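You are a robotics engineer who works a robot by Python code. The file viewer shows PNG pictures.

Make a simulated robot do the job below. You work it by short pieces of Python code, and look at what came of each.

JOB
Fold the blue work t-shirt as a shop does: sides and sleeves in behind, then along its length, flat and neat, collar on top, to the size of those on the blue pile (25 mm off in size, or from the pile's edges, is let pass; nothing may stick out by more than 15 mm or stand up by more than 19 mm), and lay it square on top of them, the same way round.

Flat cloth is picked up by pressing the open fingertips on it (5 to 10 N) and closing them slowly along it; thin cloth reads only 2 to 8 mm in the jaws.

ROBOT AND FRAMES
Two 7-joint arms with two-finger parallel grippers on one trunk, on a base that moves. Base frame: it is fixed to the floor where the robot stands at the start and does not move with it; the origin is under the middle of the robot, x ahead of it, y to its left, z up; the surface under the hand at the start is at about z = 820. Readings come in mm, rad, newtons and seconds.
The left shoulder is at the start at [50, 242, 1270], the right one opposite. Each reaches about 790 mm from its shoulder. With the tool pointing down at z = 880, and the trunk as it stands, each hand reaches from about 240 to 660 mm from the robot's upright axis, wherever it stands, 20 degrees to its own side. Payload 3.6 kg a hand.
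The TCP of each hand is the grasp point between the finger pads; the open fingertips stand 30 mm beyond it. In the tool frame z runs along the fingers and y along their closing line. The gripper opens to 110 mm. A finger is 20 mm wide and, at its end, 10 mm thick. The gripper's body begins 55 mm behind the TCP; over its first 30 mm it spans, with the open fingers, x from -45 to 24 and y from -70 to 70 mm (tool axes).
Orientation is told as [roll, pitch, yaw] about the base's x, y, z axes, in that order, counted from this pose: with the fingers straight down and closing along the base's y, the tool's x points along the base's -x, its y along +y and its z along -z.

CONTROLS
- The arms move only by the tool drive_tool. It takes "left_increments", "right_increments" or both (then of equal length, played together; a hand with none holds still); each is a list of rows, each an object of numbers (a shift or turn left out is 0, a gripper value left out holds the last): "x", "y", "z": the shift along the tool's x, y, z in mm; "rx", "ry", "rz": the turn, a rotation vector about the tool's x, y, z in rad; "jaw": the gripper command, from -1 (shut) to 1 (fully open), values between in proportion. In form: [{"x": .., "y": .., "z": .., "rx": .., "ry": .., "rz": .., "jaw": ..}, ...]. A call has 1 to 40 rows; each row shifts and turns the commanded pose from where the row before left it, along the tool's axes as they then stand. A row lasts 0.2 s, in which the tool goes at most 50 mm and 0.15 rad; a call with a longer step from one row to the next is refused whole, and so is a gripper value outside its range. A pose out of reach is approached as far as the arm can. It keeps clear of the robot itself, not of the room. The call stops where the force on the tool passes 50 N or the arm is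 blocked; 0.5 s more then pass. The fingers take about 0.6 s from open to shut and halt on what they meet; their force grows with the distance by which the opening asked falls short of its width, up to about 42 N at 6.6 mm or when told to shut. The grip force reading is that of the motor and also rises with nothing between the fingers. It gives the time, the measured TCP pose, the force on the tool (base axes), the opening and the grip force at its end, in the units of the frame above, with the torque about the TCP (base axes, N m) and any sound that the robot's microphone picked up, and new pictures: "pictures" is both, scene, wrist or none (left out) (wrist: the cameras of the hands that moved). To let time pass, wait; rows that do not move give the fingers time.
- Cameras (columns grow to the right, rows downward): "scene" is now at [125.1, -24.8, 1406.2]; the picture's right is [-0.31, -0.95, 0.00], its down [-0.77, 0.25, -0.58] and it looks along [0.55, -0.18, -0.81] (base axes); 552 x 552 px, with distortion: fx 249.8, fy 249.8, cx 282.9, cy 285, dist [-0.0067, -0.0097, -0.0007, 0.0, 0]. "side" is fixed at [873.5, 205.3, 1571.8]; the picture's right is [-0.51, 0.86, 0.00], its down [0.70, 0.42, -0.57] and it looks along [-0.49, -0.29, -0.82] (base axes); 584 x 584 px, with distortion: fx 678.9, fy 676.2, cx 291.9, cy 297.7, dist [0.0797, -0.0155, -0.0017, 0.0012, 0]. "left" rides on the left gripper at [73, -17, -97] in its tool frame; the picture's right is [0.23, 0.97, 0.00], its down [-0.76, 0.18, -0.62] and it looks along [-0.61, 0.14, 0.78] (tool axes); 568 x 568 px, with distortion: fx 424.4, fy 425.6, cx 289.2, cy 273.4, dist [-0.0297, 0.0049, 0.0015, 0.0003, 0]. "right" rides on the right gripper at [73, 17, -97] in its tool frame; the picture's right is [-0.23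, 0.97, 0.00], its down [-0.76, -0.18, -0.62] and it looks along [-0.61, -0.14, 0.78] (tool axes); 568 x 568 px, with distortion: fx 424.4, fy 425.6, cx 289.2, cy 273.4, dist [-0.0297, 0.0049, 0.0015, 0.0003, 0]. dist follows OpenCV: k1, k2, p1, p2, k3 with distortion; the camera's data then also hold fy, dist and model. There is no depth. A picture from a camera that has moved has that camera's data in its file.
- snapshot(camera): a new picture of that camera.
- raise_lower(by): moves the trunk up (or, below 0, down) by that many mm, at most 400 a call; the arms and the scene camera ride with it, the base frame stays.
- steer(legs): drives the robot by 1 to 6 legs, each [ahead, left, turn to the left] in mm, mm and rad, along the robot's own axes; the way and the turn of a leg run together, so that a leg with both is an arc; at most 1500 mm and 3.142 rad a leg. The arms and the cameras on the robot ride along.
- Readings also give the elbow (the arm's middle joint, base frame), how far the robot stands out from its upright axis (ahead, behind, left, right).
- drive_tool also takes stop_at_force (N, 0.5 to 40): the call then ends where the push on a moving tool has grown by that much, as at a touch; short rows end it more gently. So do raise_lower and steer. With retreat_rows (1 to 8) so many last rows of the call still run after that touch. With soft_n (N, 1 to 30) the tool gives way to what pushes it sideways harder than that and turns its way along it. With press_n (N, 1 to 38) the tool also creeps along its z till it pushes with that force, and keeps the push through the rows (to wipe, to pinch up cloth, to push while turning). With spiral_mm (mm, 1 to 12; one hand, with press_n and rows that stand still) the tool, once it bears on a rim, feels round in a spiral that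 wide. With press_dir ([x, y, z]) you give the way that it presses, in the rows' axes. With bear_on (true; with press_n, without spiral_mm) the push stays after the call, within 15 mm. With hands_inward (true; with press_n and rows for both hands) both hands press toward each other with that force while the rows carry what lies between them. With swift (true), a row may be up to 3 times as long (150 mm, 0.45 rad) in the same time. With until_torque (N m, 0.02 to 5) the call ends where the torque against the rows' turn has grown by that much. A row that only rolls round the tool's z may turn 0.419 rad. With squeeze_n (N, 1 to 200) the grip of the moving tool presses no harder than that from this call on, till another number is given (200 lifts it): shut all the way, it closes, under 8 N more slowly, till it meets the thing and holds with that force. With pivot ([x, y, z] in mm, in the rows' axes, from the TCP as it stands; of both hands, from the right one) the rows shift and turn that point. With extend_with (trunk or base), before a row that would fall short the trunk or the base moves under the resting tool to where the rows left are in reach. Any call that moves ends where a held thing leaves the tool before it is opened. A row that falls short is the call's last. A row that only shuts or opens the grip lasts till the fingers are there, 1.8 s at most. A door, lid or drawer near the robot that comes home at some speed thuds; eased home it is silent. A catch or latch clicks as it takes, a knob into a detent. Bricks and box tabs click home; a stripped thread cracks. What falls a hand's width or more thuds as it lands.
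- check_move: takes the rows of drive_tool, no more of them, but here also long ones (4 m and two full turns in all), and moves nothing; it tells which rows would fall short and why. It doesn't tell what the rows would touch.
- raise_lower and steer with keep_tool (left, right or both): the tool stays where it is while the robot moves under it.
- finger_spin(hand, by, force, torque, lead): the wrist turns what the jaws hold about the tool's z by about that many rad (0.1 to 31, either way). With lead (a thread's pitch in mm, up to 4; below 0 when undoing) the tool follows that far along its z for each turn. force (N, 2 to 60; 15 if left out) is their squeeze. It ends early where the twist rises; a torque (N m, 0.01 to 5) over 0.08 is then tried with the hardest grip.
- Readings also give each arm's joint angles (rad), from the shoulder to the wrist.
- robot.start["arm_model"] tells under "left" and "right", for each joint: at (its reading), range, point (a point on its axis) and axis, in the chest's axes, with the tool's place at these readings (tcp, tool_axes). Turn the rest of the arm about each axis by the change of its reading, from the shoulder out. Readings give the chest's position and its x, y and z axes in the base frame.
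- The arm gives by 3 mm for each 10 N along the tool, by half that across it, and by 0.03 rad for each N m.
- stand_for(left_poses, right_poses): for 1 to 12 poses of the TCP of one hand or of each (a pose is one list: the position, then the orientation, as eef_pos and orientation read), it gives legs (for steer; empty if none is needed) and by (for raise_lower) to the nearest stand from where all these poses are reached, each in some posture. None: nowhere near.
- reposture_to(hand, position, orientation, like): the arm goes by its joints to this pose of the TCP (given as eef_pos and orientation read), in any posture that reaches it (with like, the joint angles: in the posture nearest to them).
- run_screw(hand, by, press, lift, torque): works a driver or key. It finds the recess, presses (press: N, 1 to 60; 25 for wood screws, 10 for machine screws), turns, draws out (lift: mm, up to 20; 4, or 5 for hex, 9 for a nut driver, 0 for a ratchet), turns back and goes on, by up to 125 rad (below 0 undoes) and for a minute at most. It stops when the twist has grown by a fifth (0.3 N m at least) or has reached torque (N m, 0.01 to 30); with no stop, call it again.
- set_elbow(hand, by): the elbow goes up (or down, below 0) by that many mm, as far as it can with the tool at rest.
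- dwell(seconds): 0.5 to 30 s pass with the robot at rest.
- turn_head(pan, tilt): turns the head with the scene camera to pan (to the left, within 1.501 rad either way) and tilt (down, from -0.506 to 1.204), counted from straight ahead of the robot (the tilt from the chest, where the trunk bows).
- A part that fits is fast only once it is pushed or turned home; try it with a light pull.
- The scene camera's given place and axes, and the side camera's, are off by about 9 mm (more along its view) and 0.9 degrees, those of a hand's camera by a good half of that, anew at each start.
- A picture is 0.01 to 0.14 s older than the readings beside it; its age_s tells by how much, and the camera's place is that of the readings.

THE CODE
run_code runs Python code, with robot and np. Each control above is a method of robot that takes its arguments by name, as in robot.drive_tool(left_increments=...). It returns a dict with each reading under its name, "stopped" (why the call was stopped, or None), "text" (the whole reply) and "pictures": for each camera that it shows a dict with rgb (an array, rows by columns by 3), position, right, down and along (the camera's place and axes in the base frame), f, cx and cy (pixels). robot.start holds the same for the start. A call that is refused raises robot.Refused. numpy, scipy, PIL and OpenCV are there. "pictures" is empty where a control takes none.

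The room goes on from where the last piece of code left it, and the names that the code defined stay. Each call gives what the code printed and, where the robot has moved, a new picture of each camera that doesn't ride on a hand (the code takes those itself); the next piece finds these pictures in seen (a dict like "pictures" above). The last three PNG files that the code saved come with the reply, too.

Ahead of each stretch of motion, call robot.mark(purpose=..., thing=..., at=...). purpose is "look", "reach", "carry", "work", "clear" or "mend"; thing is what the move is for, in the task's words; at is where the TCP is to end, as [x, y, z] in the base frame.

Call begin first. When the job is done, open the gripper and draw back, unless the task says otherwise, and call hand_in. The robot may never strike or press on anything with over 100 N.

Request:
begin()

```text
The code runs in /workdir/runs/start0.
time: 0.0
left_eef_pos: [427.5, 123.0, 1160.1]
left_orientation: [0.002, 0.002, -0.007]
left_force: [0.0, 0.0, 0.0]
left_torque: [0.0, 0.0, 0.0]
left_finger_gap: 109.9
left_grip_force: 0.1
left_joint angles: [1.874, 0.588, -1.585, 1.868, 2.433, -1.984, 1.93]
left_elbow: [319.0, 389.9, 1330.0]
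right_eef_pos: [444.3, -163.5, 1159.6]
right_orientation: [0.0, 0.002, 0.0]
right_force: [0.0, 0.0, 0.0]
right_torque: [0.0, 0.0, 0.0]
right_finger_gap: 109.9
right_grip_force: 0.1
right_joint angles: [2.018, 0.668, -1.782, 1.841, -1.869, 1.834, -2.585]
right_elbow: [297.0, -413.1, 1358.1]
trunk travel left (down, up): [-385.0, 378.0]
robot x, y, heading: [3.1, 1.8, -0.001]
stands out: [500.0, 270.0, 450.0, 480.0]
chest position: [30.2, 0.1, 1271.4]
chest axes: [[0.9966, 0.0, -0.0827], [0.0, 1.0, 0.0], [0.0827, 0.0, 0.9966]]
head pan, tilt: [-0.314, 0.949]
at 0 s; pictures: scene, side
```

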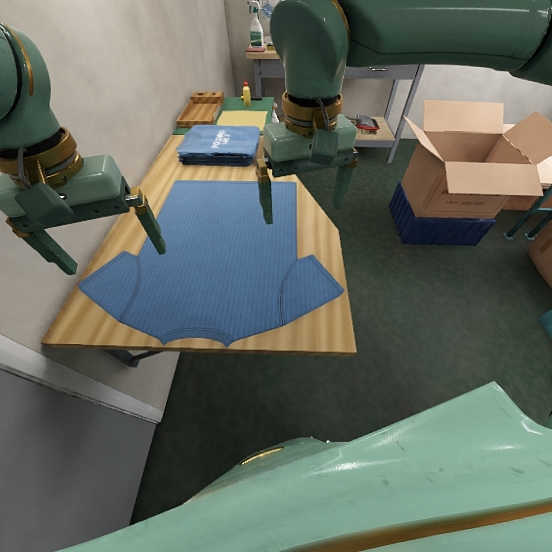

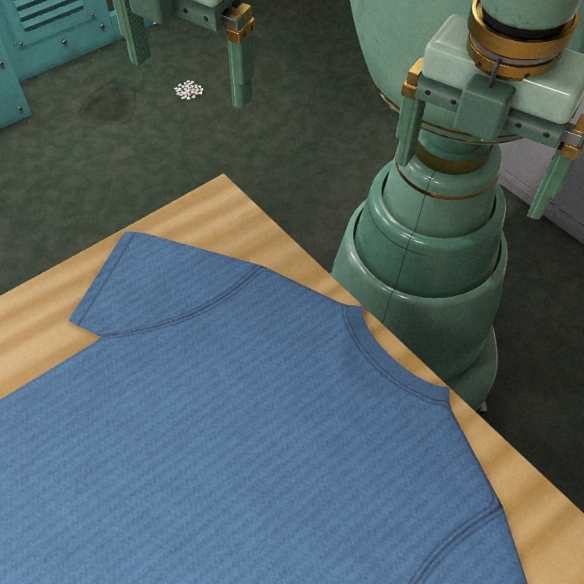

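```python
import numpy as np, cv2
from PIL import Image
print(robot.start.keys())
for k,v in robot.start.items():
    if k not in('pictures','text'): print(k,v)
P=robot.start['pictures']
for k,v in P.items():
    print(k,{a:b for a,b in v.items() if a!='rgb'})
import os; print(os.getcwd(), os.listdir('.'))
Image.fromarray(P['scene']['rgb']).resize((1656,1656),Image.LANCZOS).save('s.png')
for c in ('left','right'):
    r=robot.snapshot(camera=c)
    print(r.keys())
    Image.fromarray(r['pictures'][c]['rgb']).resize((1136,1136),Image.LANCZOS).save(c+'.png')
    globals()['pic_'+c]=r['pictures'][c]
    print({a:b for a,b in r['pictures'][c].items() if a!='rgb'})
```

```text
dict_keys(['stopped', 'text', 'time', 'left_eef_pos', 'left_orientation', 'left_force', 'left_torque', 'left_finger_gap', 'left_grip_force', 'left_joint angles', 'left_elbow', 'right_eef_pos', 'right_orientation', 'right_force', 'right_torque', 'right_finger_gap', 'right_grip_force', 'right_joint angles', 'right_elbow', 'trunk travel left (down, up)', 'robot x, y, heading', 'stands out', 'chest position', 'chest axes', 'head pan, tilt', 'pictures', 'arm_model'])
stopped None
time 0.0
left_eef_pos [427.5, 123.0, 1160.1]
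left_orientation [0.002, 0.002, -0.007]
left_force [0.0, 0.0, 0.0]
left_torque [0.0, 0.0, 0.0]
left_finger_gap 109.9
left_grip_force 0.1
left_joint angles [1.874, 0.588, -1.585, 1.868, 2.433, -1.984, 1.93]
left_elbow [319.0, 389.9, 1330.0]
right_eef_pos [444.3, -163.5, 1159.6]
right_orientation [0.0, 0.002, 0.0]
right_force [0.0, 0.0, 0.0]
right_torque [0.0, 0.0, 0.0]
right_finger_gap 109.9
right_grip_force 0.1
right_joint angles [2.018, 0.668, -1.782, 1.841, -1.869, 1.834, -2.585]
right_elbow [297.0, -413.1, 1358.1]
trunk travel left (down, up) [-385.0, 378.0]
robot x, y, heading [3.1, 1.8, -0.001]
stands out [500.0, 270.0, 450.0, 480.0]
chest position [30.2, 0.1, 1271.4]
chest axes [[0.9966, 0.0, -0.0827], [0.0, 1.0, 0.0], [0.0827, 0.0, 0.9966]]
head pan, tilt [-0.314, 0.949]
arm_model {'left': {'at': [1.87448, 0.58765, -1.58528, 1.86803, 2.43369, -1.98392, 1.93016], 'range': [[-1.15192, 2.96706], [-0.40143, 2.56563], [-2.56563, 2.56563], [0.03491, 2.51327], [-2.86234, 2.86234], [-2.86234, 2.86234], [-3.00197, 3.00197]], 'point': [[19.3, 173.7, 0.2], [19.3, 241.7, 0.2], [93.7, 293.6, 23.5], [282.6, 390.5, 82.4], [334.9, 310.5, 97.4], [389.2, 122.9, 111.6], [393.6, 122.9, 56.8]], 'axis': [[0.0, -1.0, 0.0], [-0.2995, 0.0, 0.9541], [-0.794, -0.5544, -0.2493], [0.2918, 0.012, -0.9564], [-0.2774, 0.958, -0.0726], [-0.8461, 0.31, 0.4336], [-0.0807, -0.0009, 0.9967]], 'slides': [False, False, False, False, False, False, False], 'tcp': [404.5, 123.1, -77.8], 'tool_axes': [[-0.9967, 0.0073, -0.0807], [0.0072, 1.0, 0.0015], [0.0807, 0.0009, -0.9967]]}, 'right': {'at': [2.01725, 0.66846, -1.78111, 1.84045, -1.8689, 1.83452, -2.58553], 'range': [[-1.15192, 2.96706], [-0.40143, 2.56563], [-2.56563, 2.56563], [0.03491, 2.51327], [-2.86234, 2.86234], [-2.86234, 2.86234], [-3.00197, 3.00197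]], 'point': [[19.3, -173.7, 0.2], [19.3, -241.7, 0.2], [85.6, -299.7, 32.0], [258.7, -412.7, 108.2], [322.7, -340.7, 116.5], [406.0, -163.5, 112.7], [410.5, -163.5, 57.9]], 'axis': [[0.0, -1.0, 0.0], [0.4322, 0.0, -0.9018], [0.7077, -0.6197, 0.3392], [-0.3059, 0.1639, 0.9378], [0.4252, 0.9049, -0.0194], [-0.4146, 0.7361, -0.5351], [0.0814, 0.0008, -0.9967]], 'slides': [False, False, False, False, False, False, False], 'tcp': [421.5, -163.4, -76.7], 'tool_axes': [[-0.9967, 0.0005, -0.0814], [0.0005, 1.0, 0.0009], [0.0814, 0.0008, -0.9967]]}}
scene {'position': array([ 125.1,  -24.8, 1406.2]), 'right': array([-3.090e-01, -9.511e-01,  1.000e-04]), 'down': array([-0.7739,  0.2513, -0.5814]), 'along': array([ 0.5529, -0.1797, -0.8136]), 'f': 249.8, 'cx': 282.9, 'cy': 285.0, 'fy': 249.8, 'dist': array([-0.0067, -0.0097, -0.0007,  0.    ,  0.    ]), 'model': 'radial', 'age_s': 0.035}
right {'position': array([ 371.9, -146.3, 1257.7]), 'right': array([0.2281, 0.9736, 0.0013]), 'down': array([ 0.7622, -0.1795,  0.622 ]), 'along': array([ 0.6058, -0.141 , -0.783 ]), 'f': 424.4, 'cx': 289.2, 'cy': 273.4, 'fy': 425.6, 'dist': array([-0.0297,  0.0049,  0.0015,  0.0003,  0.    ]), 'model': 'radial', 'age_s': 0.022}
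left {'position': array([ 354.7,  108.2, 1256.4]), 'right': array([-0.2198,  0.9756,  0.0019]), 'down': array([0.7641, 0.1709, 0.6221]), 'along': array([ 0.6067,  0.1381, -0.7829]), 'f': 424.4, 'cx': 289.2, 'cy': 273.4, 'fy': 425.6, 'dist': array([-0.0297,  0.0049,  0.0015,  0.0003,  0.    ]), 'model': 'radial', 'age_s': 0.055}
side {'position': array([ 873.5,  205.3, 1571.8]), 'right': array([-0.5131,  0.8583,  0.    ]), 'down': array([ 0.7034,  0.4205, -0.5731]), 'along': array([-0.4919, -0.2941, -0.8195]), 'f': 678.9, 'cx': 291.9, 'cy': 297.7, 'fy': 676.2, 'dist': array([ 0.0797, -0.0155, -0.0017,  0.0012,  0.    ]), 'model': 'radial', 'age_s': 0.041}
/workdir/runs/start0 ['now.json', '.link', '.new', '.mark', '.shown', 'printed.txt', 'pics']
dict_keys(['stopped', 'text', 'taken', 'pictures'])
{'position': array([ 354.7,  108.2, 1256.4]), 'right': array([-0.2198,  0.9756,  0.0019]), 'down': array([0.7641, 0.1709, 0.6221]), 'along': array([ 0.6067,  0.1381, -0.7829]), 'f': 424.4, 'cx': 289.2, 'cy': 273.4, 'fy': 425.6, 'dist': array([-0.0297,  0.0049,  0.0015,  0.0003,  0.    ]), 'model': 'radial', 'age_s': 0.055}
dict_keys(['stopped', 'text', 'taken', 'pictures'])
{'position': array([ 371.9, -146.3, 1257.7]), 'right': array([0.2281, 0.9736, 0.0013]), 'down': array([ 0.7622, -0.1795,  0.622 ]), 'along': array([ 0.6058, -0.141 , -0.783 ]), 'f': 424.4, 'cx': 289.2, 'cy': 273.4, 'fy': 425.6, 'dist': array([-0.0297,  0.0049,  0.0015,  0.0003,  0.    ]), 'model': 'radial', 'age_s': 0.022}
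at 0 s; pictures: s.png, left.png, right.png
```

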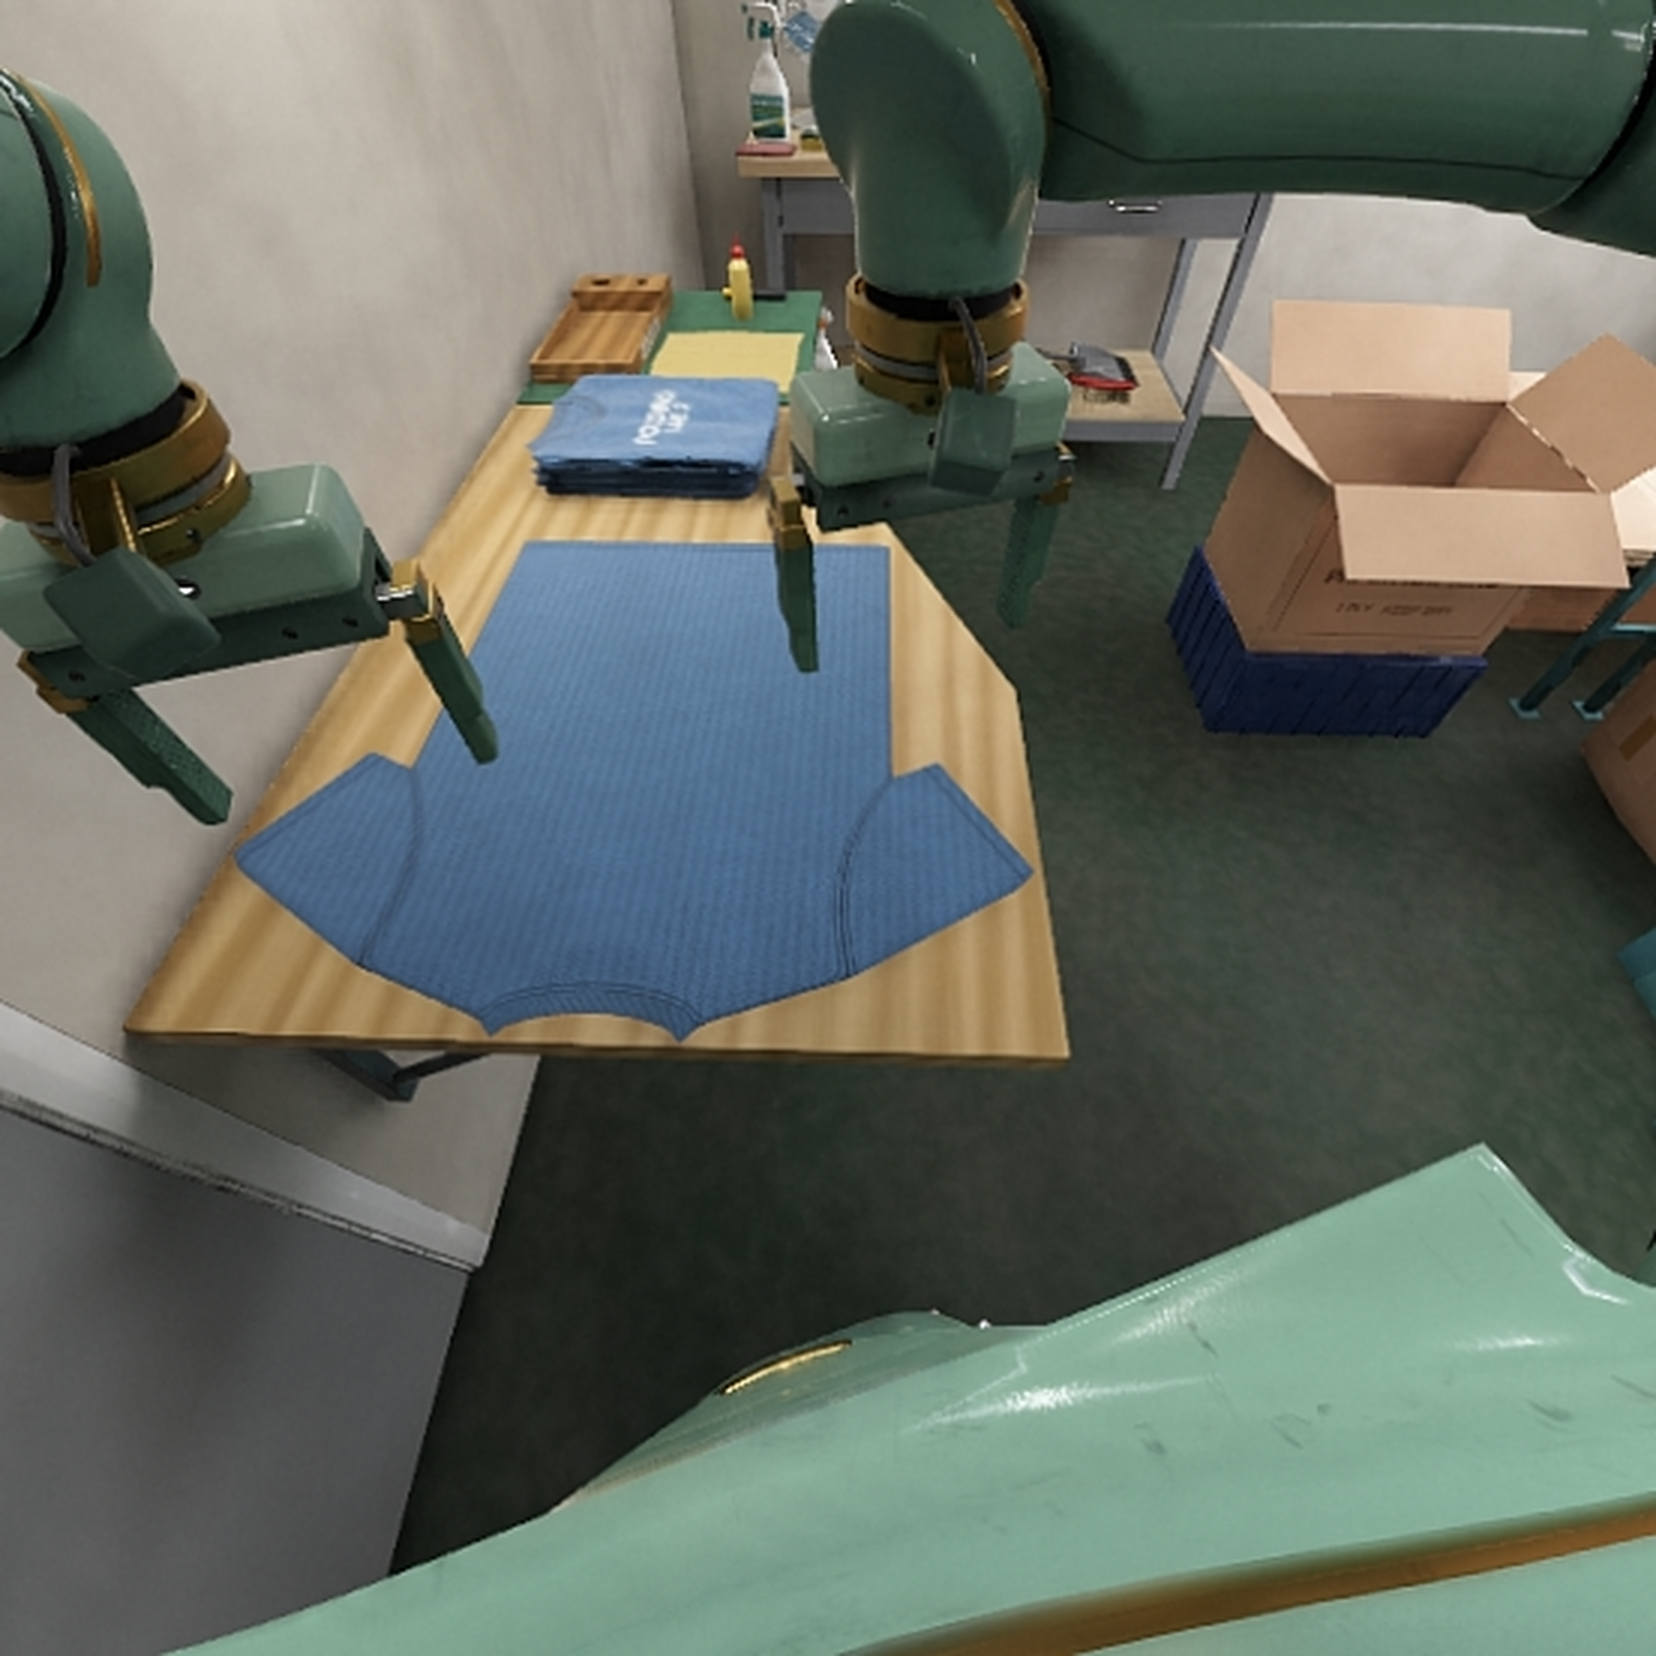

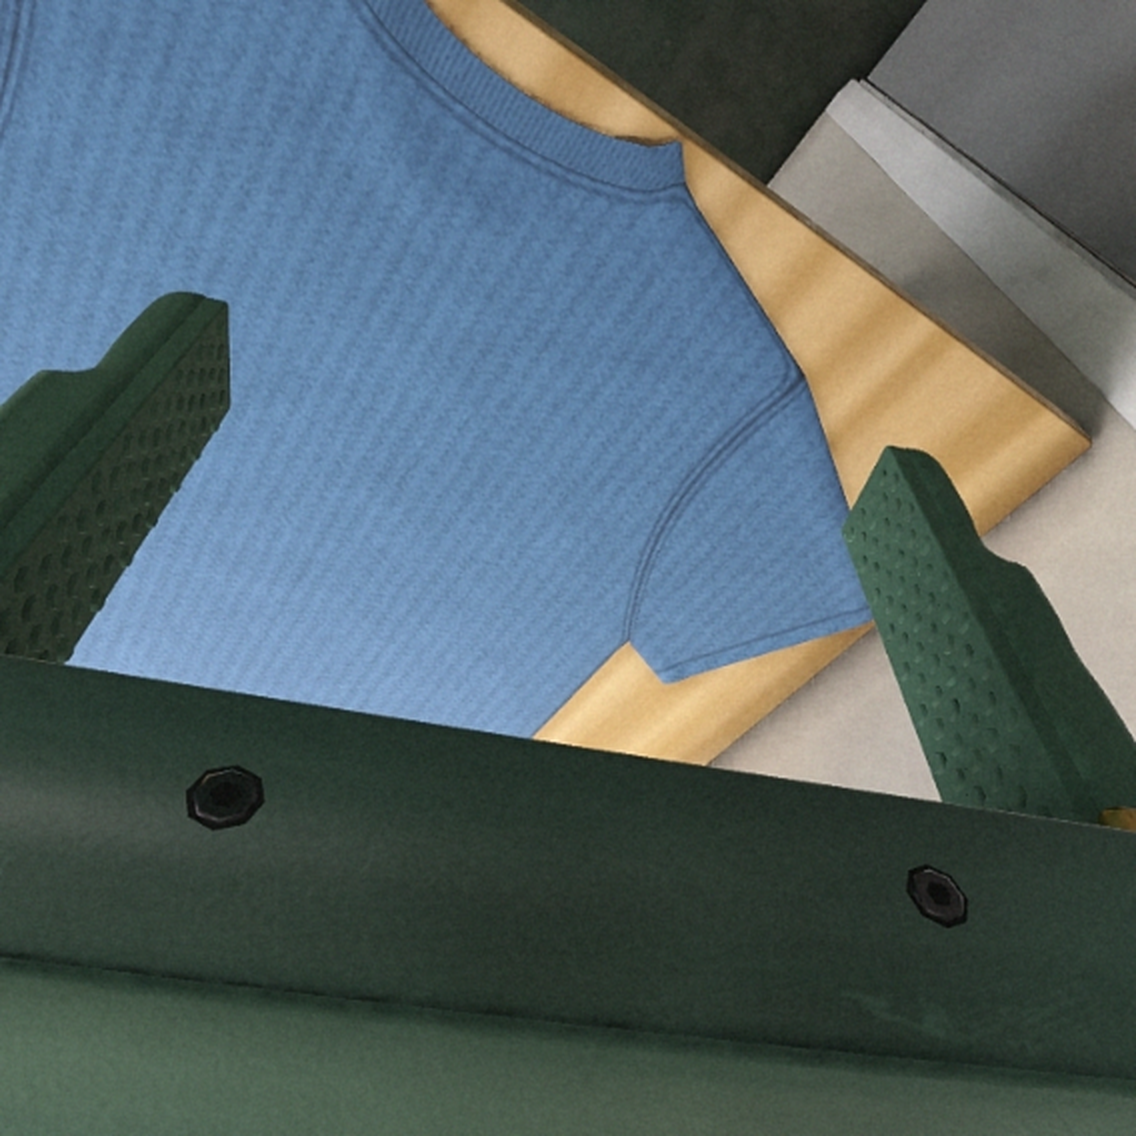

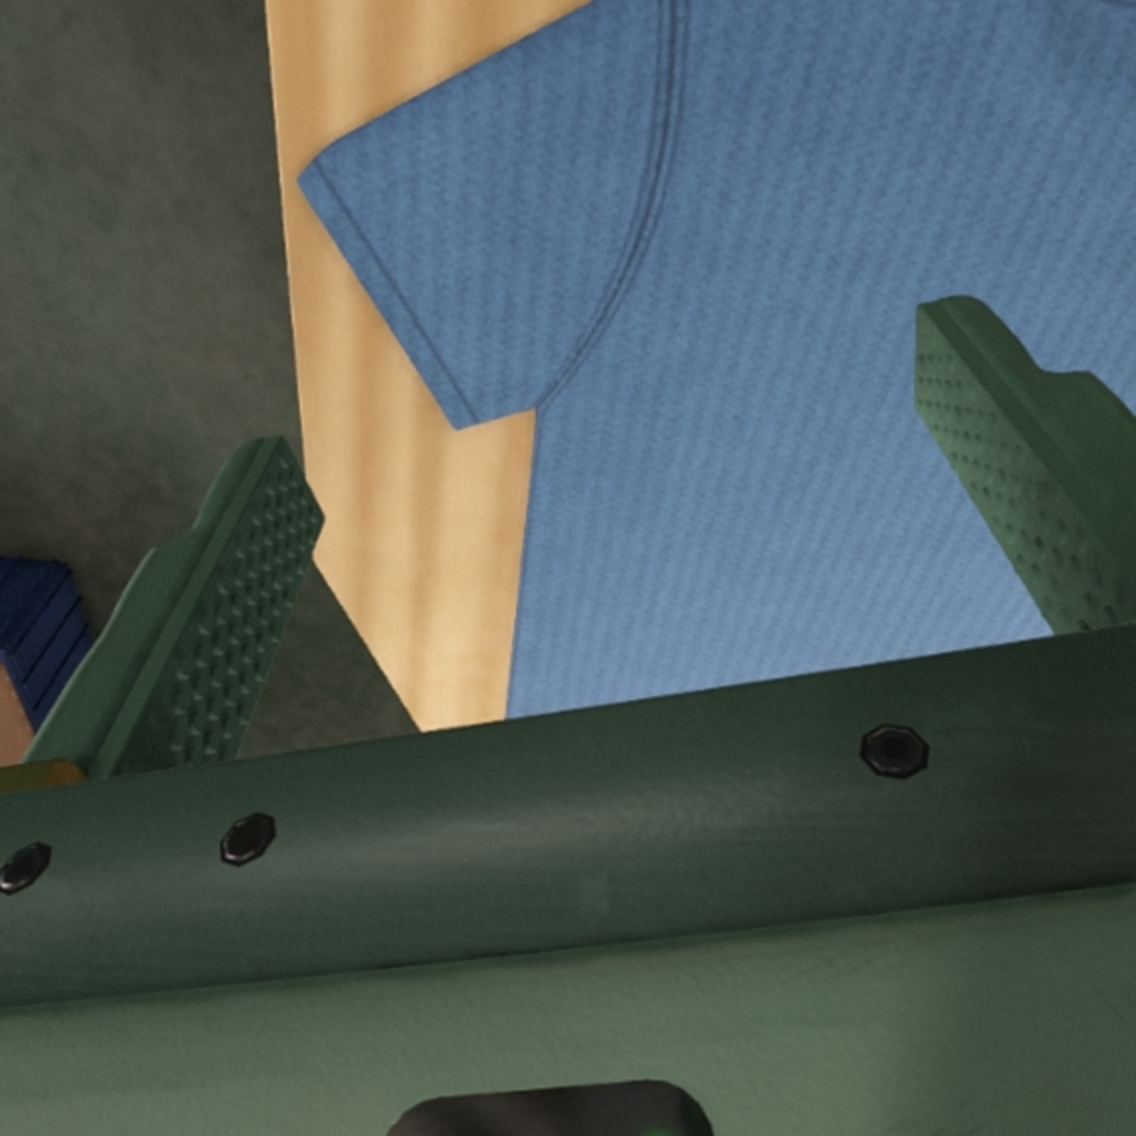

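```python
def proj(c,X):
    X=np.asarray(X,float); d=X-c['position']
    x=d@c['right']; y=d@c['down']; z=d@c['along']
    z=np.where(z>1,z,np.nan)
    x=x/z;y=y/z;r2=x*x+y*y
    k1,k2,p1,p2,k3=c['dist']
    rad=1+k1*r2+k2*r2**2+k3*r2**3
    xd=x*rad+2*p1*x*y+p2*(r2+2*x*x); yd=y*rad+p1*(r2+2*y*y)+2*p2*x*y
    u=c['f']*xd+c['cx']; v=c['fy']*yd+c['cy']
    bad=r2>3.5
    return np.stack([np.where(bad,np.nan,u),np.where(bad,np.nan,v)],-1)
def ray(c,u,v):
    K=np.array([[c['f'],0,c['cx']],[0,c['fy'],c['cy']],[0,0,1]])
    p=cv2.undistortPoints(np.array([[[u,v]]],float),K,np.array(c['dist'],float))[0,0]
    d=c['right']*p[0]+c['down']*p[1]+c['along']
    return d/np.linalg.norm(d)
def bp(c,u,v,z=820):
    d=ray(c,u,v); t=(z-c['position'][2])/d[2]
    return c['position']+t*d
def tri(obs):
    A=np.zeros((3,3));b=np.zeros(3)
    for c,u,v in obs:
        d=ray(c,u,v);M=np.eye(3)-np.outer(d,d);A+=M;b+=M@c['position']
    X=np.linalg.solve(A,b)
    return X,[np.round(proj(c,X)-[u,v],1) for c,u,v in obs]
def top(c,xr=(200,1700),yr=(-700,500),z=820,s=1.0,grid=100,O=None,ang=0):
    # picture up = +x, left = +y  (in a frame at O turned by ang)
    xs=np.arange(xr[1],xr[0],-1/s); ys=np.arange(yr[1],yr[0],-1/s)
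    Y,X=np.meshgrid(ys,xs)
    if O is not None:
        ca,sa=np.cos(ang),np.sin(ang)
        X,Y=O[0]+ca*X-sa*Y,O[1]+sa*X+ca*Y
    uv=proj(c,np.stack([X,Y,np.full_like(X,z)],-1))
    uv=np.nan_to_num(uv,nan=-10).astype(np.float32)
    im=cv2.remap(np.ascontiguousarray(c['rgb']),uv[...,0],uv[...,1],cv2.INTER_CUBIC)
    if grid:
        ov=im.copy()
        for x in range(int(np.ceil(xr[0]/grid))*grid,int(xr[1])+1,grid):
            r=int(round((xr[1]-x)*s)); cv2.line(ov,(0,r),(im.shape[1],r),(255,255,255),1)
        for y in range(int(np.ceil(yr[0]/grid))*grid,int(yr[1])+1,grid):
            q=int(round((yr[1]-y)*s)); cv2.line(ov,(q,0),(q,im.shape[0]),(255,255,255),1)
        im=cv2.addWeighted(im,0.7,ov,0.3,0)
        for x in range(int(np.ceil(xr[0]/grid))*grid,int(xr[1])+1,grid):
            r=int(round((xr[1]-x)*s)); cv2.putText(im,str(x),(2,r-2),0,0.45,(255,255,0),1)
        for y in range(int(np.ceil(yr[0]/grid))*grid,int(yr[1])+1,grid):
            q=int(round((yr[1]-y)*s)); cv2.putText(im,str(y),(q+2,14),0,0.45,(255,255,0),1)
    return im
def save(im,n): Image.fromarray(im).save(n)
def crop(c,u0,v0,u1,v1,k,n):
    im=cv2.resize(np.ascontiguousarray(c['rgb'][v0:v1,u0:u1]),None,fx=k,fy=k,interpolation=cv2.INTER_CUBIC)
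    save(im,n)
P0=P
save(top(P['scene'],(100,1800),(-800,600),s=0.9),'t1.png')
save(top(P['side'],(100,1000),(-600,600),s=1),'t2.png')
crop(P['scene'],160,100,290,190,10,'c.png')
```

```text
at 0 s; pictures: t1.png, t2.png, c.png
```

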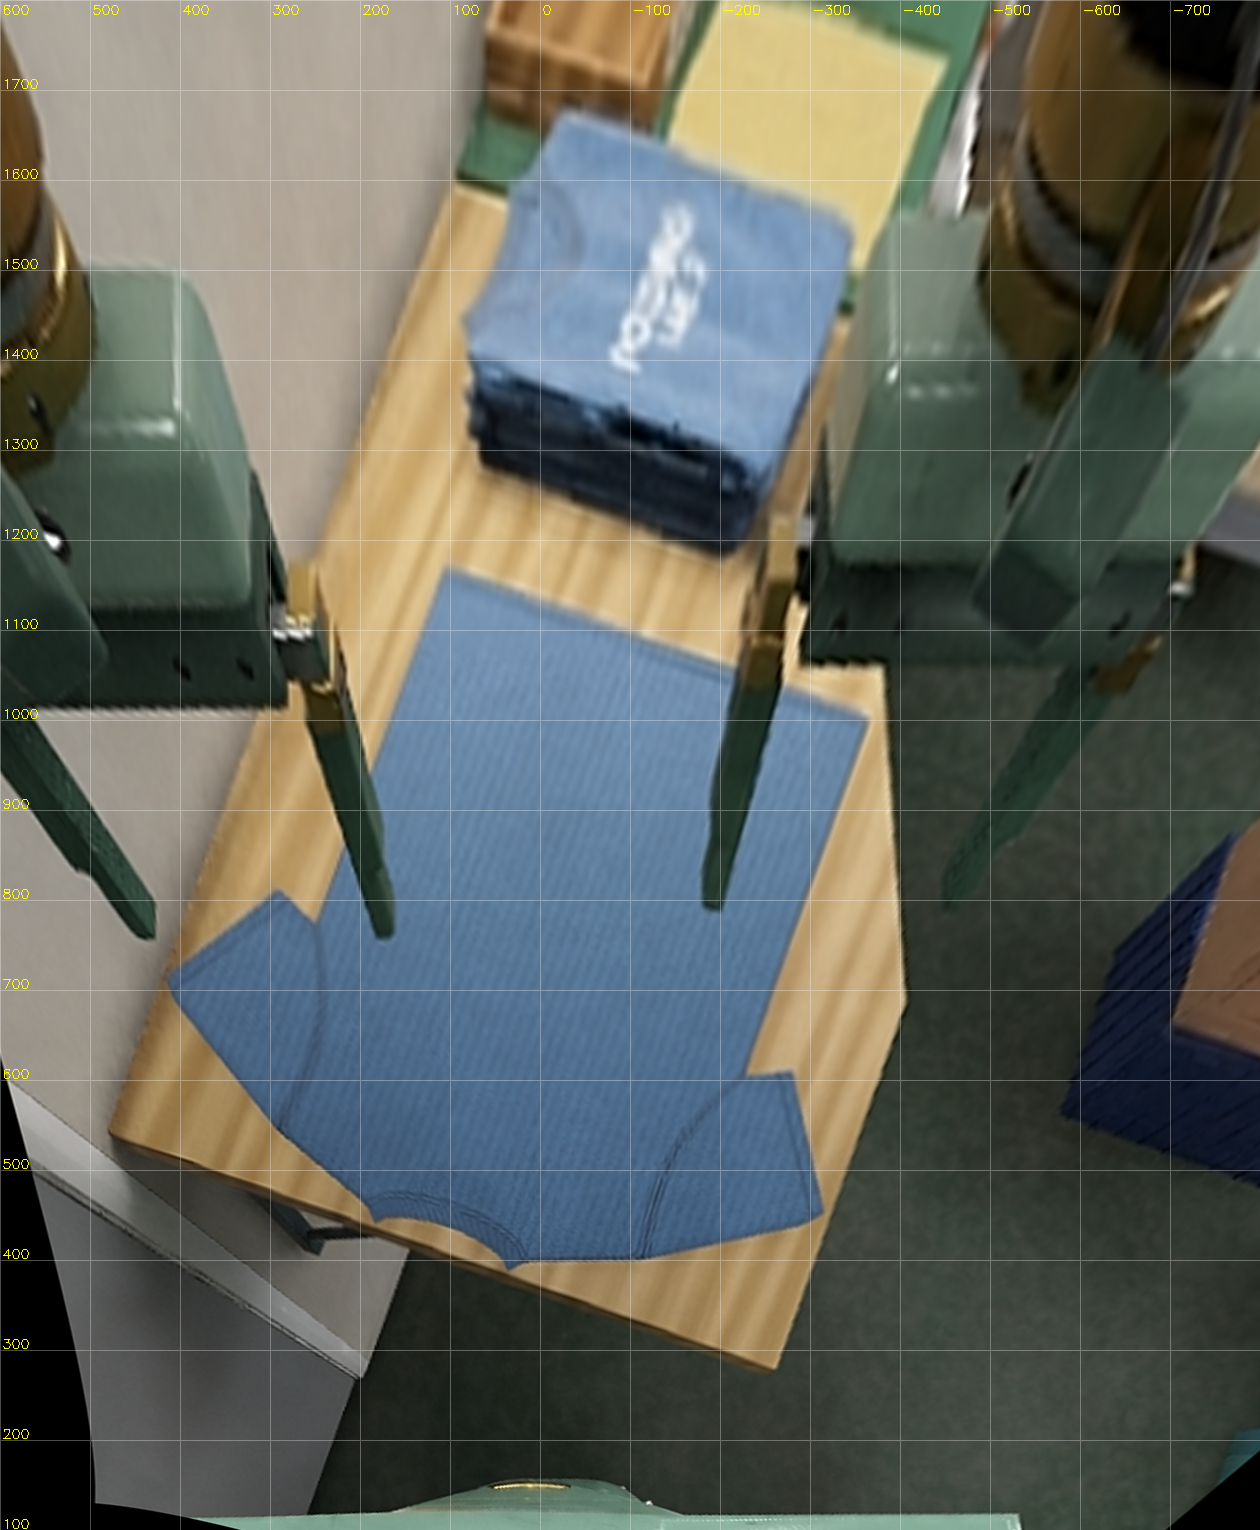

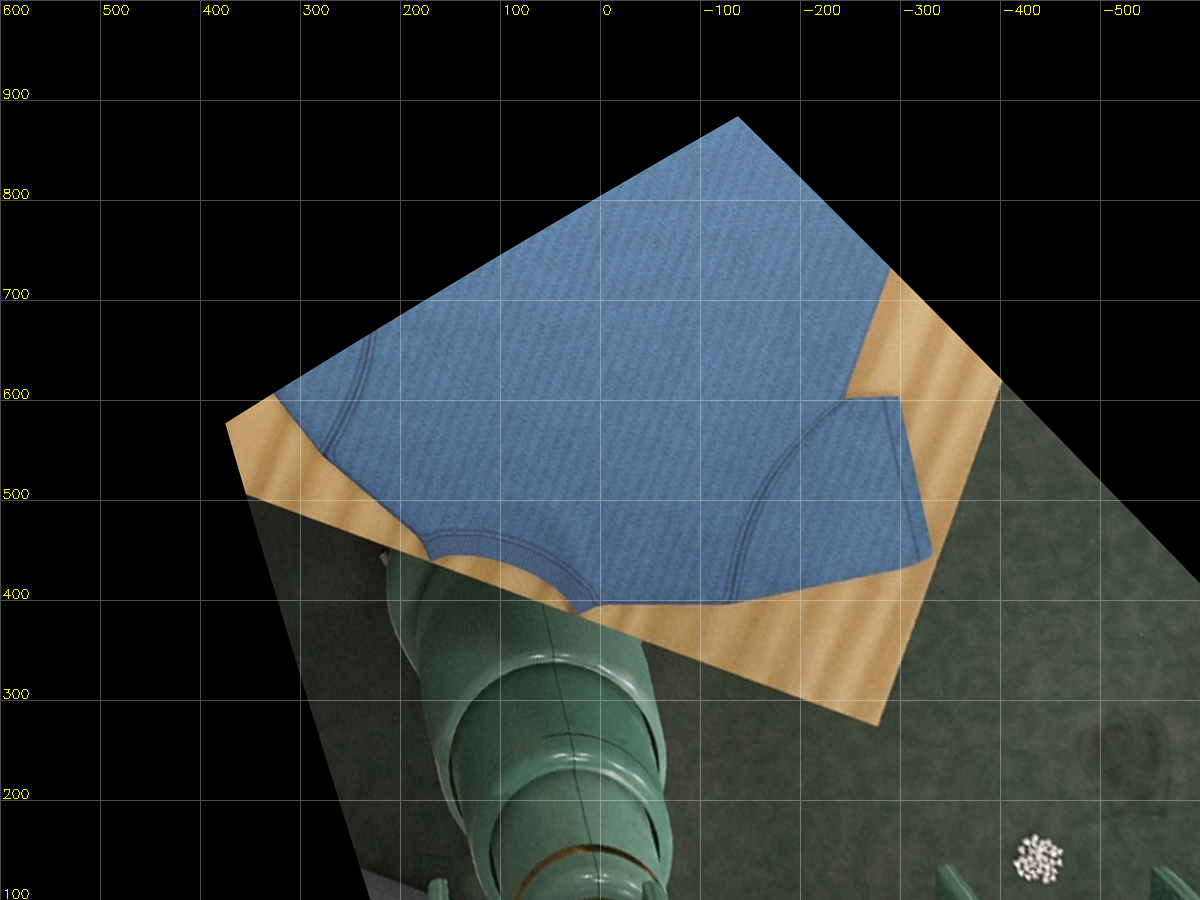

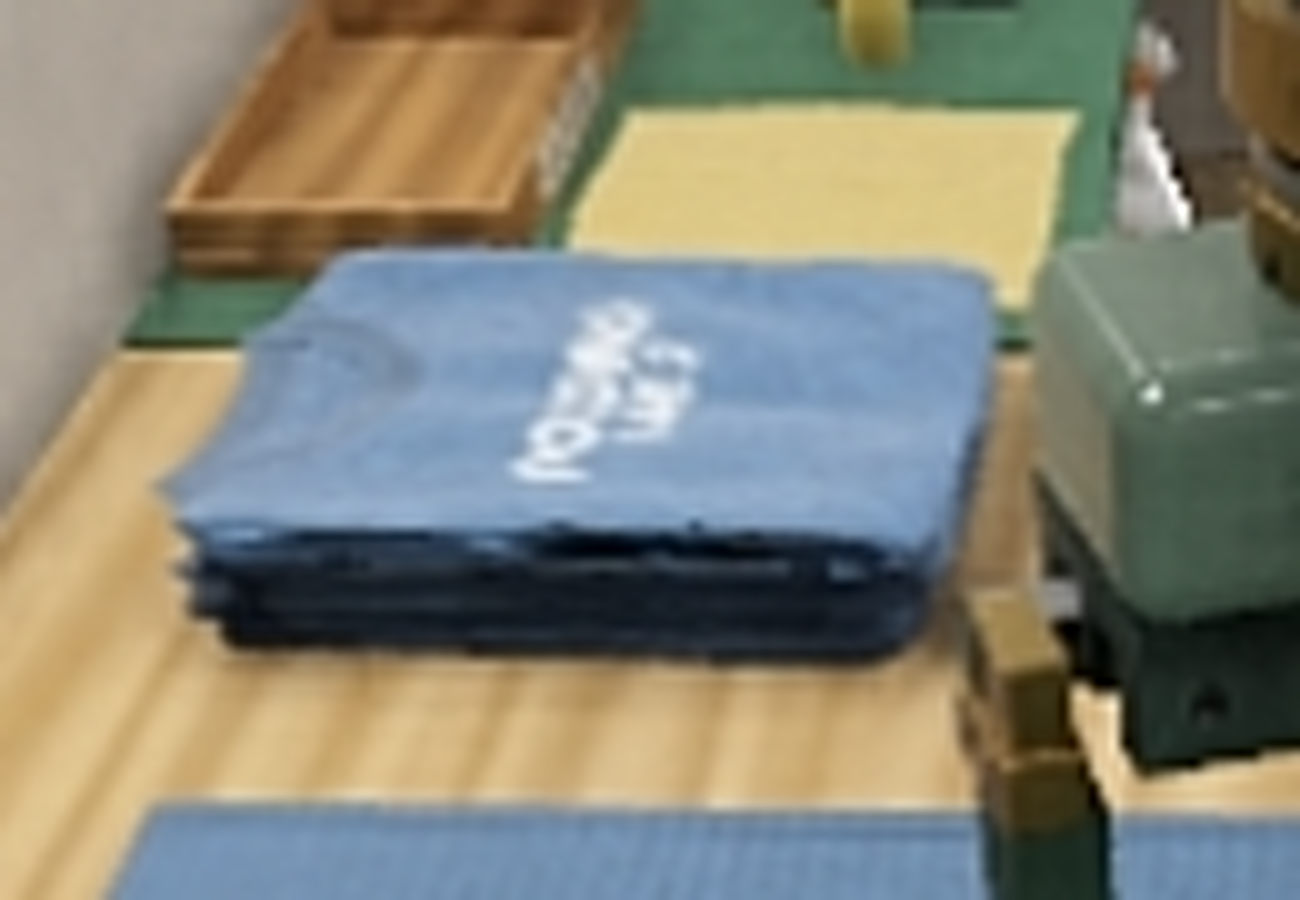

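```python
ANG=np.radians(-19.5)
O=np.array([415,100.])
save(top(P['scene'],(-60,1250),(-520,480),s=1.1,O=O,ang=ANG,grid=50),'t1.png')
a=top(P['side'],(-60,600),(-450,450),s=1.3,O=O,ang=ANG,grid=50)
save(a,'t2.png')
b=top(pic_left,(-60,600),(-450,450),s=1.3,O=O,ang=ANG,grid=50)
c=top(pic_right,(-60,600),(-450,450),s=1.3,O=O,ang=ANG,grid=50)
save(np.vstack([b,c]),'t3.png')
```

```text
at 0 s; pictures: t1.png, t2.png, t3.png
```

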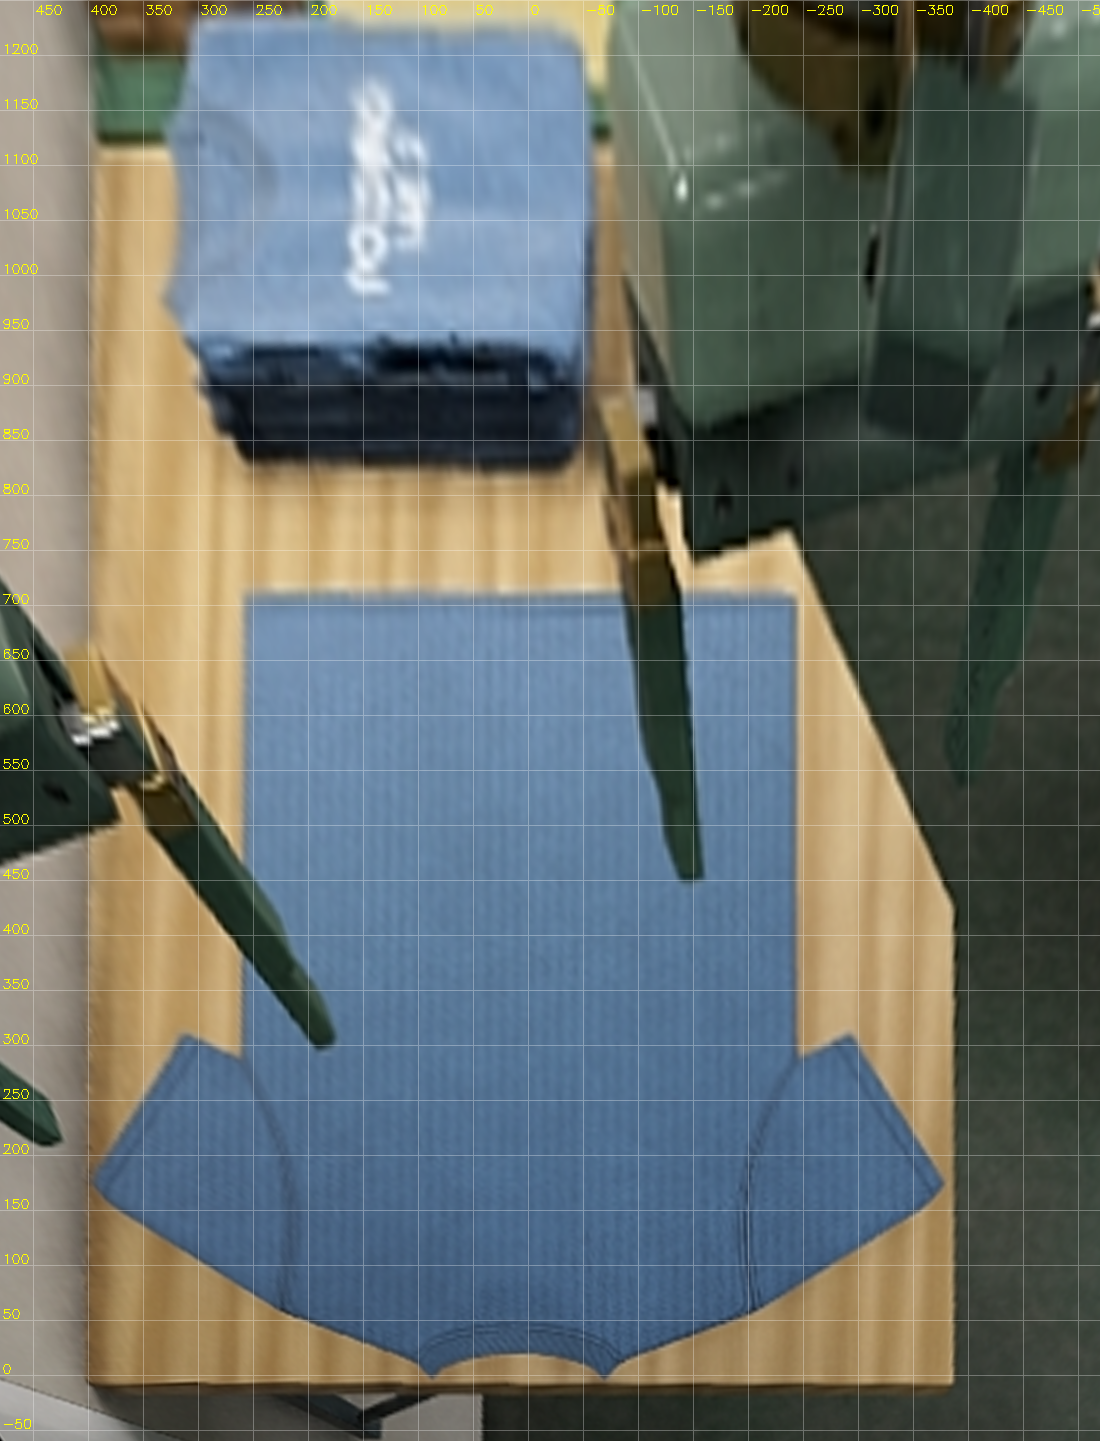

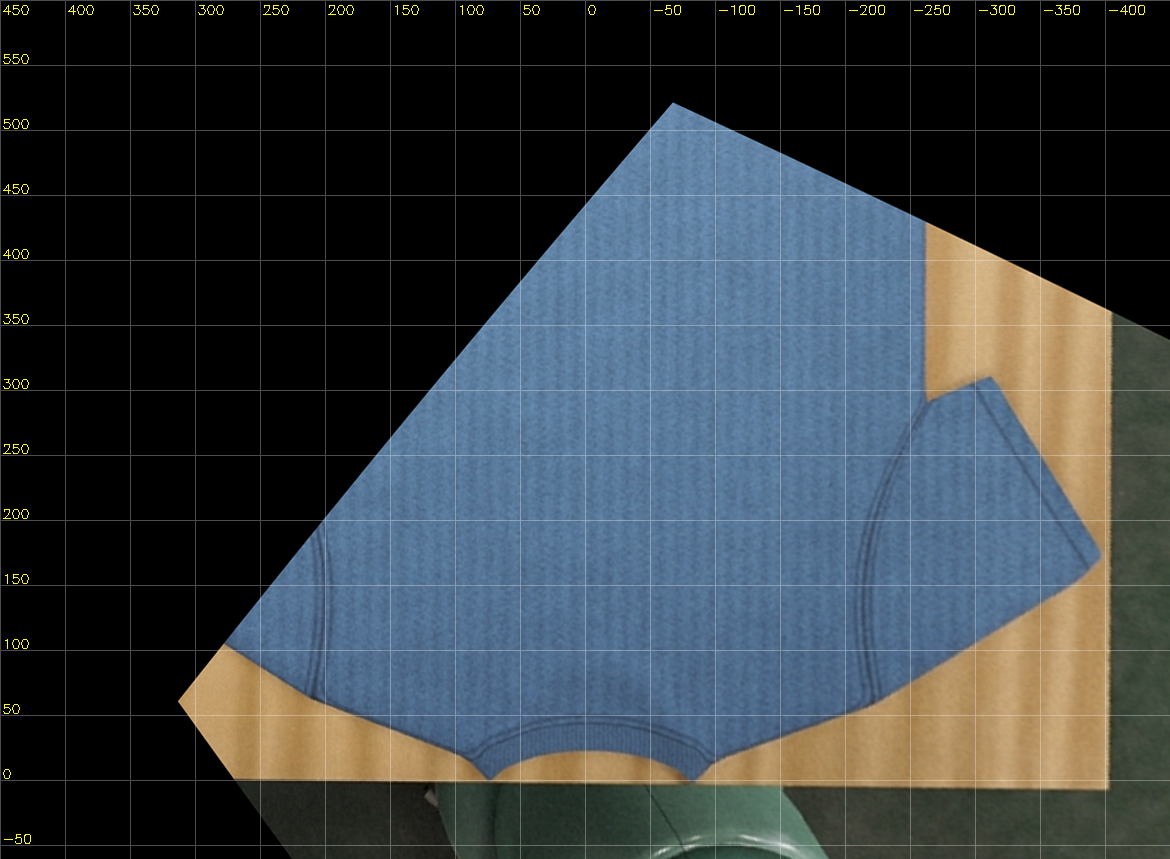

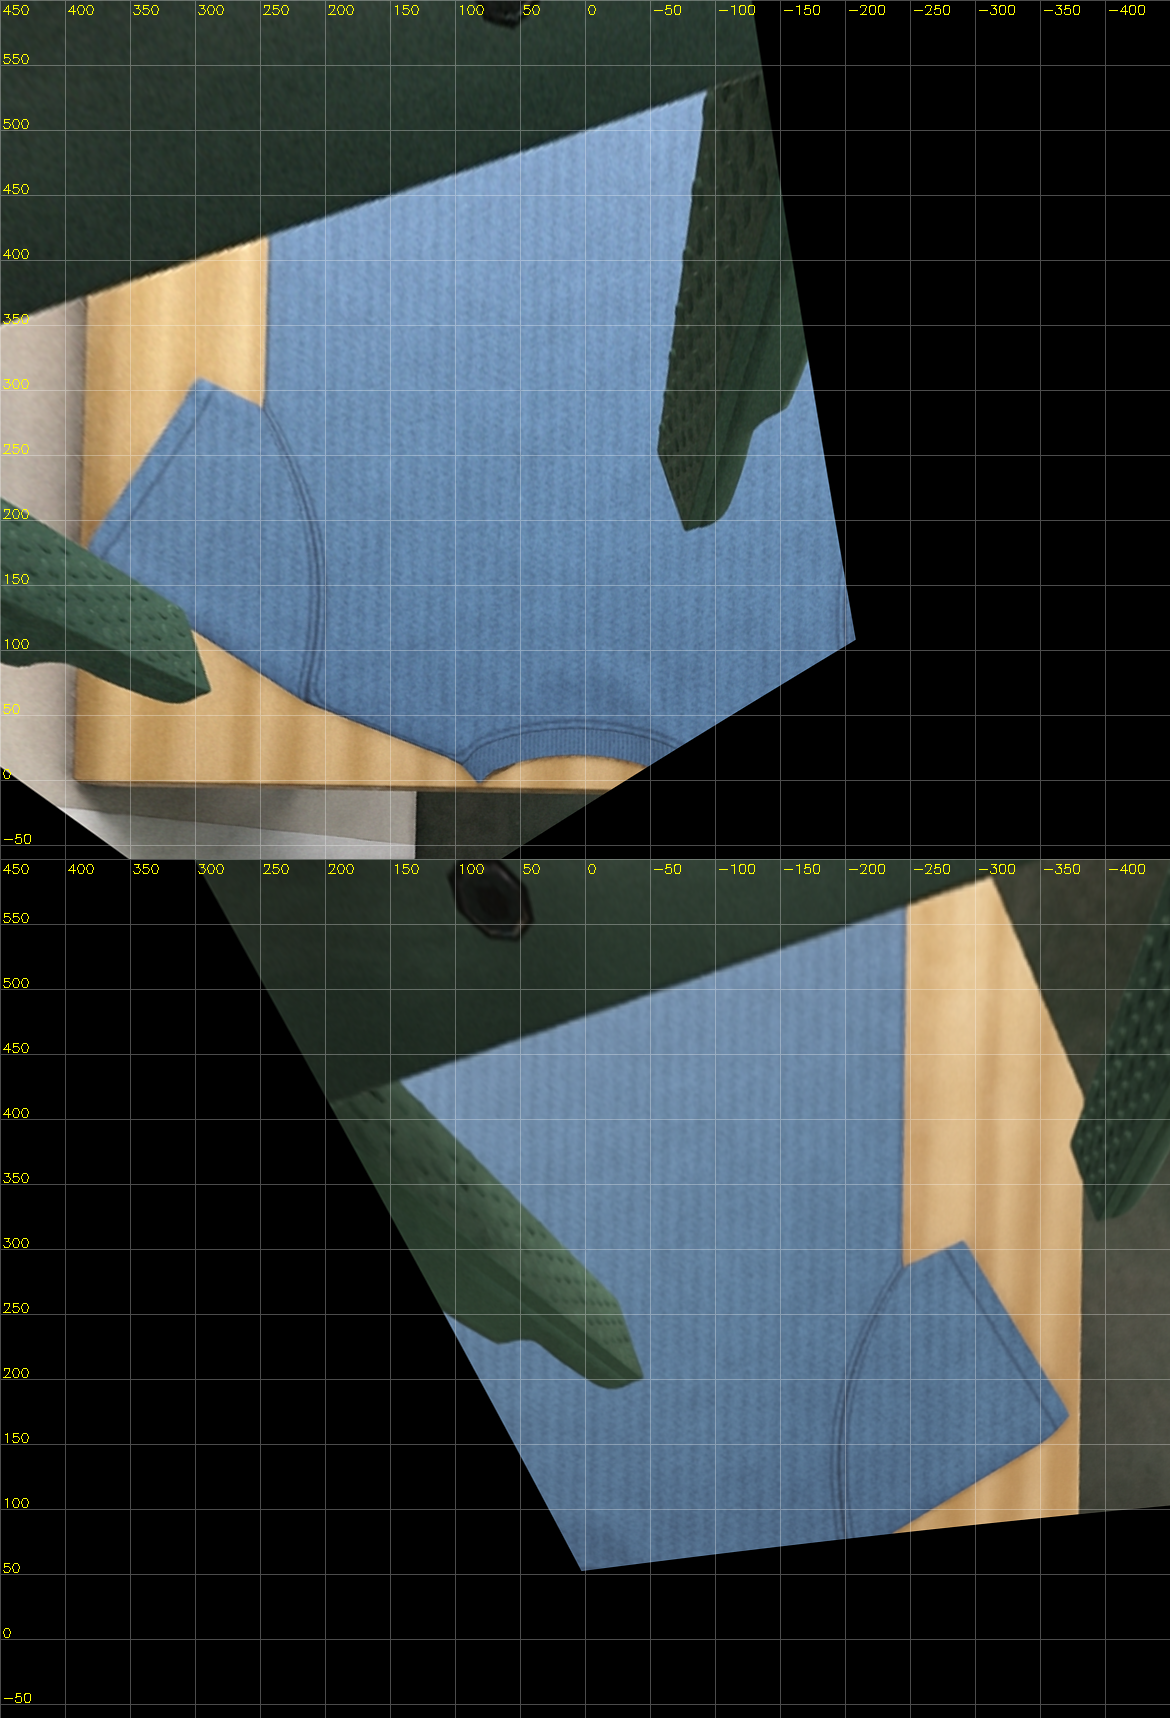

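```python
for x in (600,700,800,900,1000,1100):
    for pitch in (0,-0.4,-0.8):
        r=robot.stand_for(left_poses=[[x,200,850,0,pitch,0]],right_poses=[[x,-200,850,0,pitch,0]])
        print(x,pitch,{k:v for k,v in r.items() if k not in('pictures',)})
```

```text
600 0 {'stopped': None, 'text': 'legs: [[75.0, 0.0, 0.0]]\nby: -100.0', 'legs': [[75.0, 0.0, 0.0]], 'by': -100.0}
600 -0.4 {'stopped': None, 'text': 'legs: []\nby: -100.0', 'legs': [], 'by': -100.0}
600 -0.8 {'stopped': None, 'text': 'legs: []\nby: -100.0', 'legs': [], 'by': -100.0}
700 0 {'stopped': None, 'text': 'legs: [[75.0, 0.0, 0.0]]\nby: -300.0', 'legs': [[75.0, 0.0, 0.0]], 'by': -300.0}
700 -0.4 {'stopped': None, 'text': 'legs: []\nby: -300.0', 'legs': [], 'by': -300.0}
700 -0.8 {'stopped': None, 'text': 'legs: []\nby: -200.0', 'legs': [], 'by': -200.0}
800 0 {'stopped': None, 'text': 'legs: [[300.0, 75.0, 0.0]]\nby: -100.0', 'legs': [[300.0, 75.0, 0.0]], 'by': -100.0}
800 -0.4 {'stopped': None, 'text': 'legs: [[150.0, 0.0, 0.0]]\nby: -200.0', 'legs': [[150.0, 0.0, 0.0]], 'by': -200.0}
800 -0.8 {'stopped': None, 'text': 'legs: [[75.0, 0.0, 0.0]]\nby: -200.0', 'legs': [[75.0, 0.0, 0.0]], 'by': -200.0}
900 0 {'stopped': None, 'text': 'legs: [[300.0, 75.0, 0.0]]\nby: -100.0', 'legs': [[300.0, 75.0, 0.0]], 'by': -100.0}
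900 -0.4 {'stopped': None, 'text': 'legs: [[300.0, 75.0, 0.0]]\nby: -100.0', 'legs': [[300.0, 75.0, 0.0]], 'by': -100.0}
900 -0.8 {'stopped': None, 'text': 'legs: [[300.0, 75.0, 0.0]]\nby: -100.0', 'legs': [[300.0, 75.0, 0.0]], 'by': -100.0}
1000 0 {'stopped': None, 'text': 'legs: [[825.0, -525.0, 0.0], [0.0, 0.0, 0.524]]\nby: -100.0', 'legs': [[825.0, -525.0, 0.0], [0.0, 0.0, 0.524]], 'by': -100.0}
1000 -0.4 {'stopped': None, 'text': 'legs: [[750.0, -525.0, 0.0], [0.0, 0.0, 0.524]]\nby: -100.0', 'legs': [[750.0, -525.0, 0.0], [0.0, 0.0, 0.524]], 'by': -100.0}
1000 -0.8 {'stopped': None, 'text': 'legs: [[300.0, 75.0, 0.0]]\nby: -100.0', 'legs': [[300.0, 75.0, 0.0]], 'by': -100.0}
1100 0 {'stopped': None, 'text': 'legs: [[900.0, -525.0, 0.0], [0.0, 0.0, 0.524]]\nby: -100.0', 'legs': [[900.0, -525.0, 0.0], [0.0, 0.0, 0.524]], 'by': -100.0}
1100 -0.4 {'stopped': None, 'text': 'legs: [[825.0, -525.0, 0.0], [0.0, 0.0, 0.524]]\nby: -100.0', 'legs': [[825.0, -525.0, 0.0], [0.0, 0.0, 0.524]], 'by': -100.0}
1100 -0.8 {'stopped': None, 'text': 'legs: None\nby: None', 'legs': None, 'by': None}
at 0 s; pictures: scene, side
```

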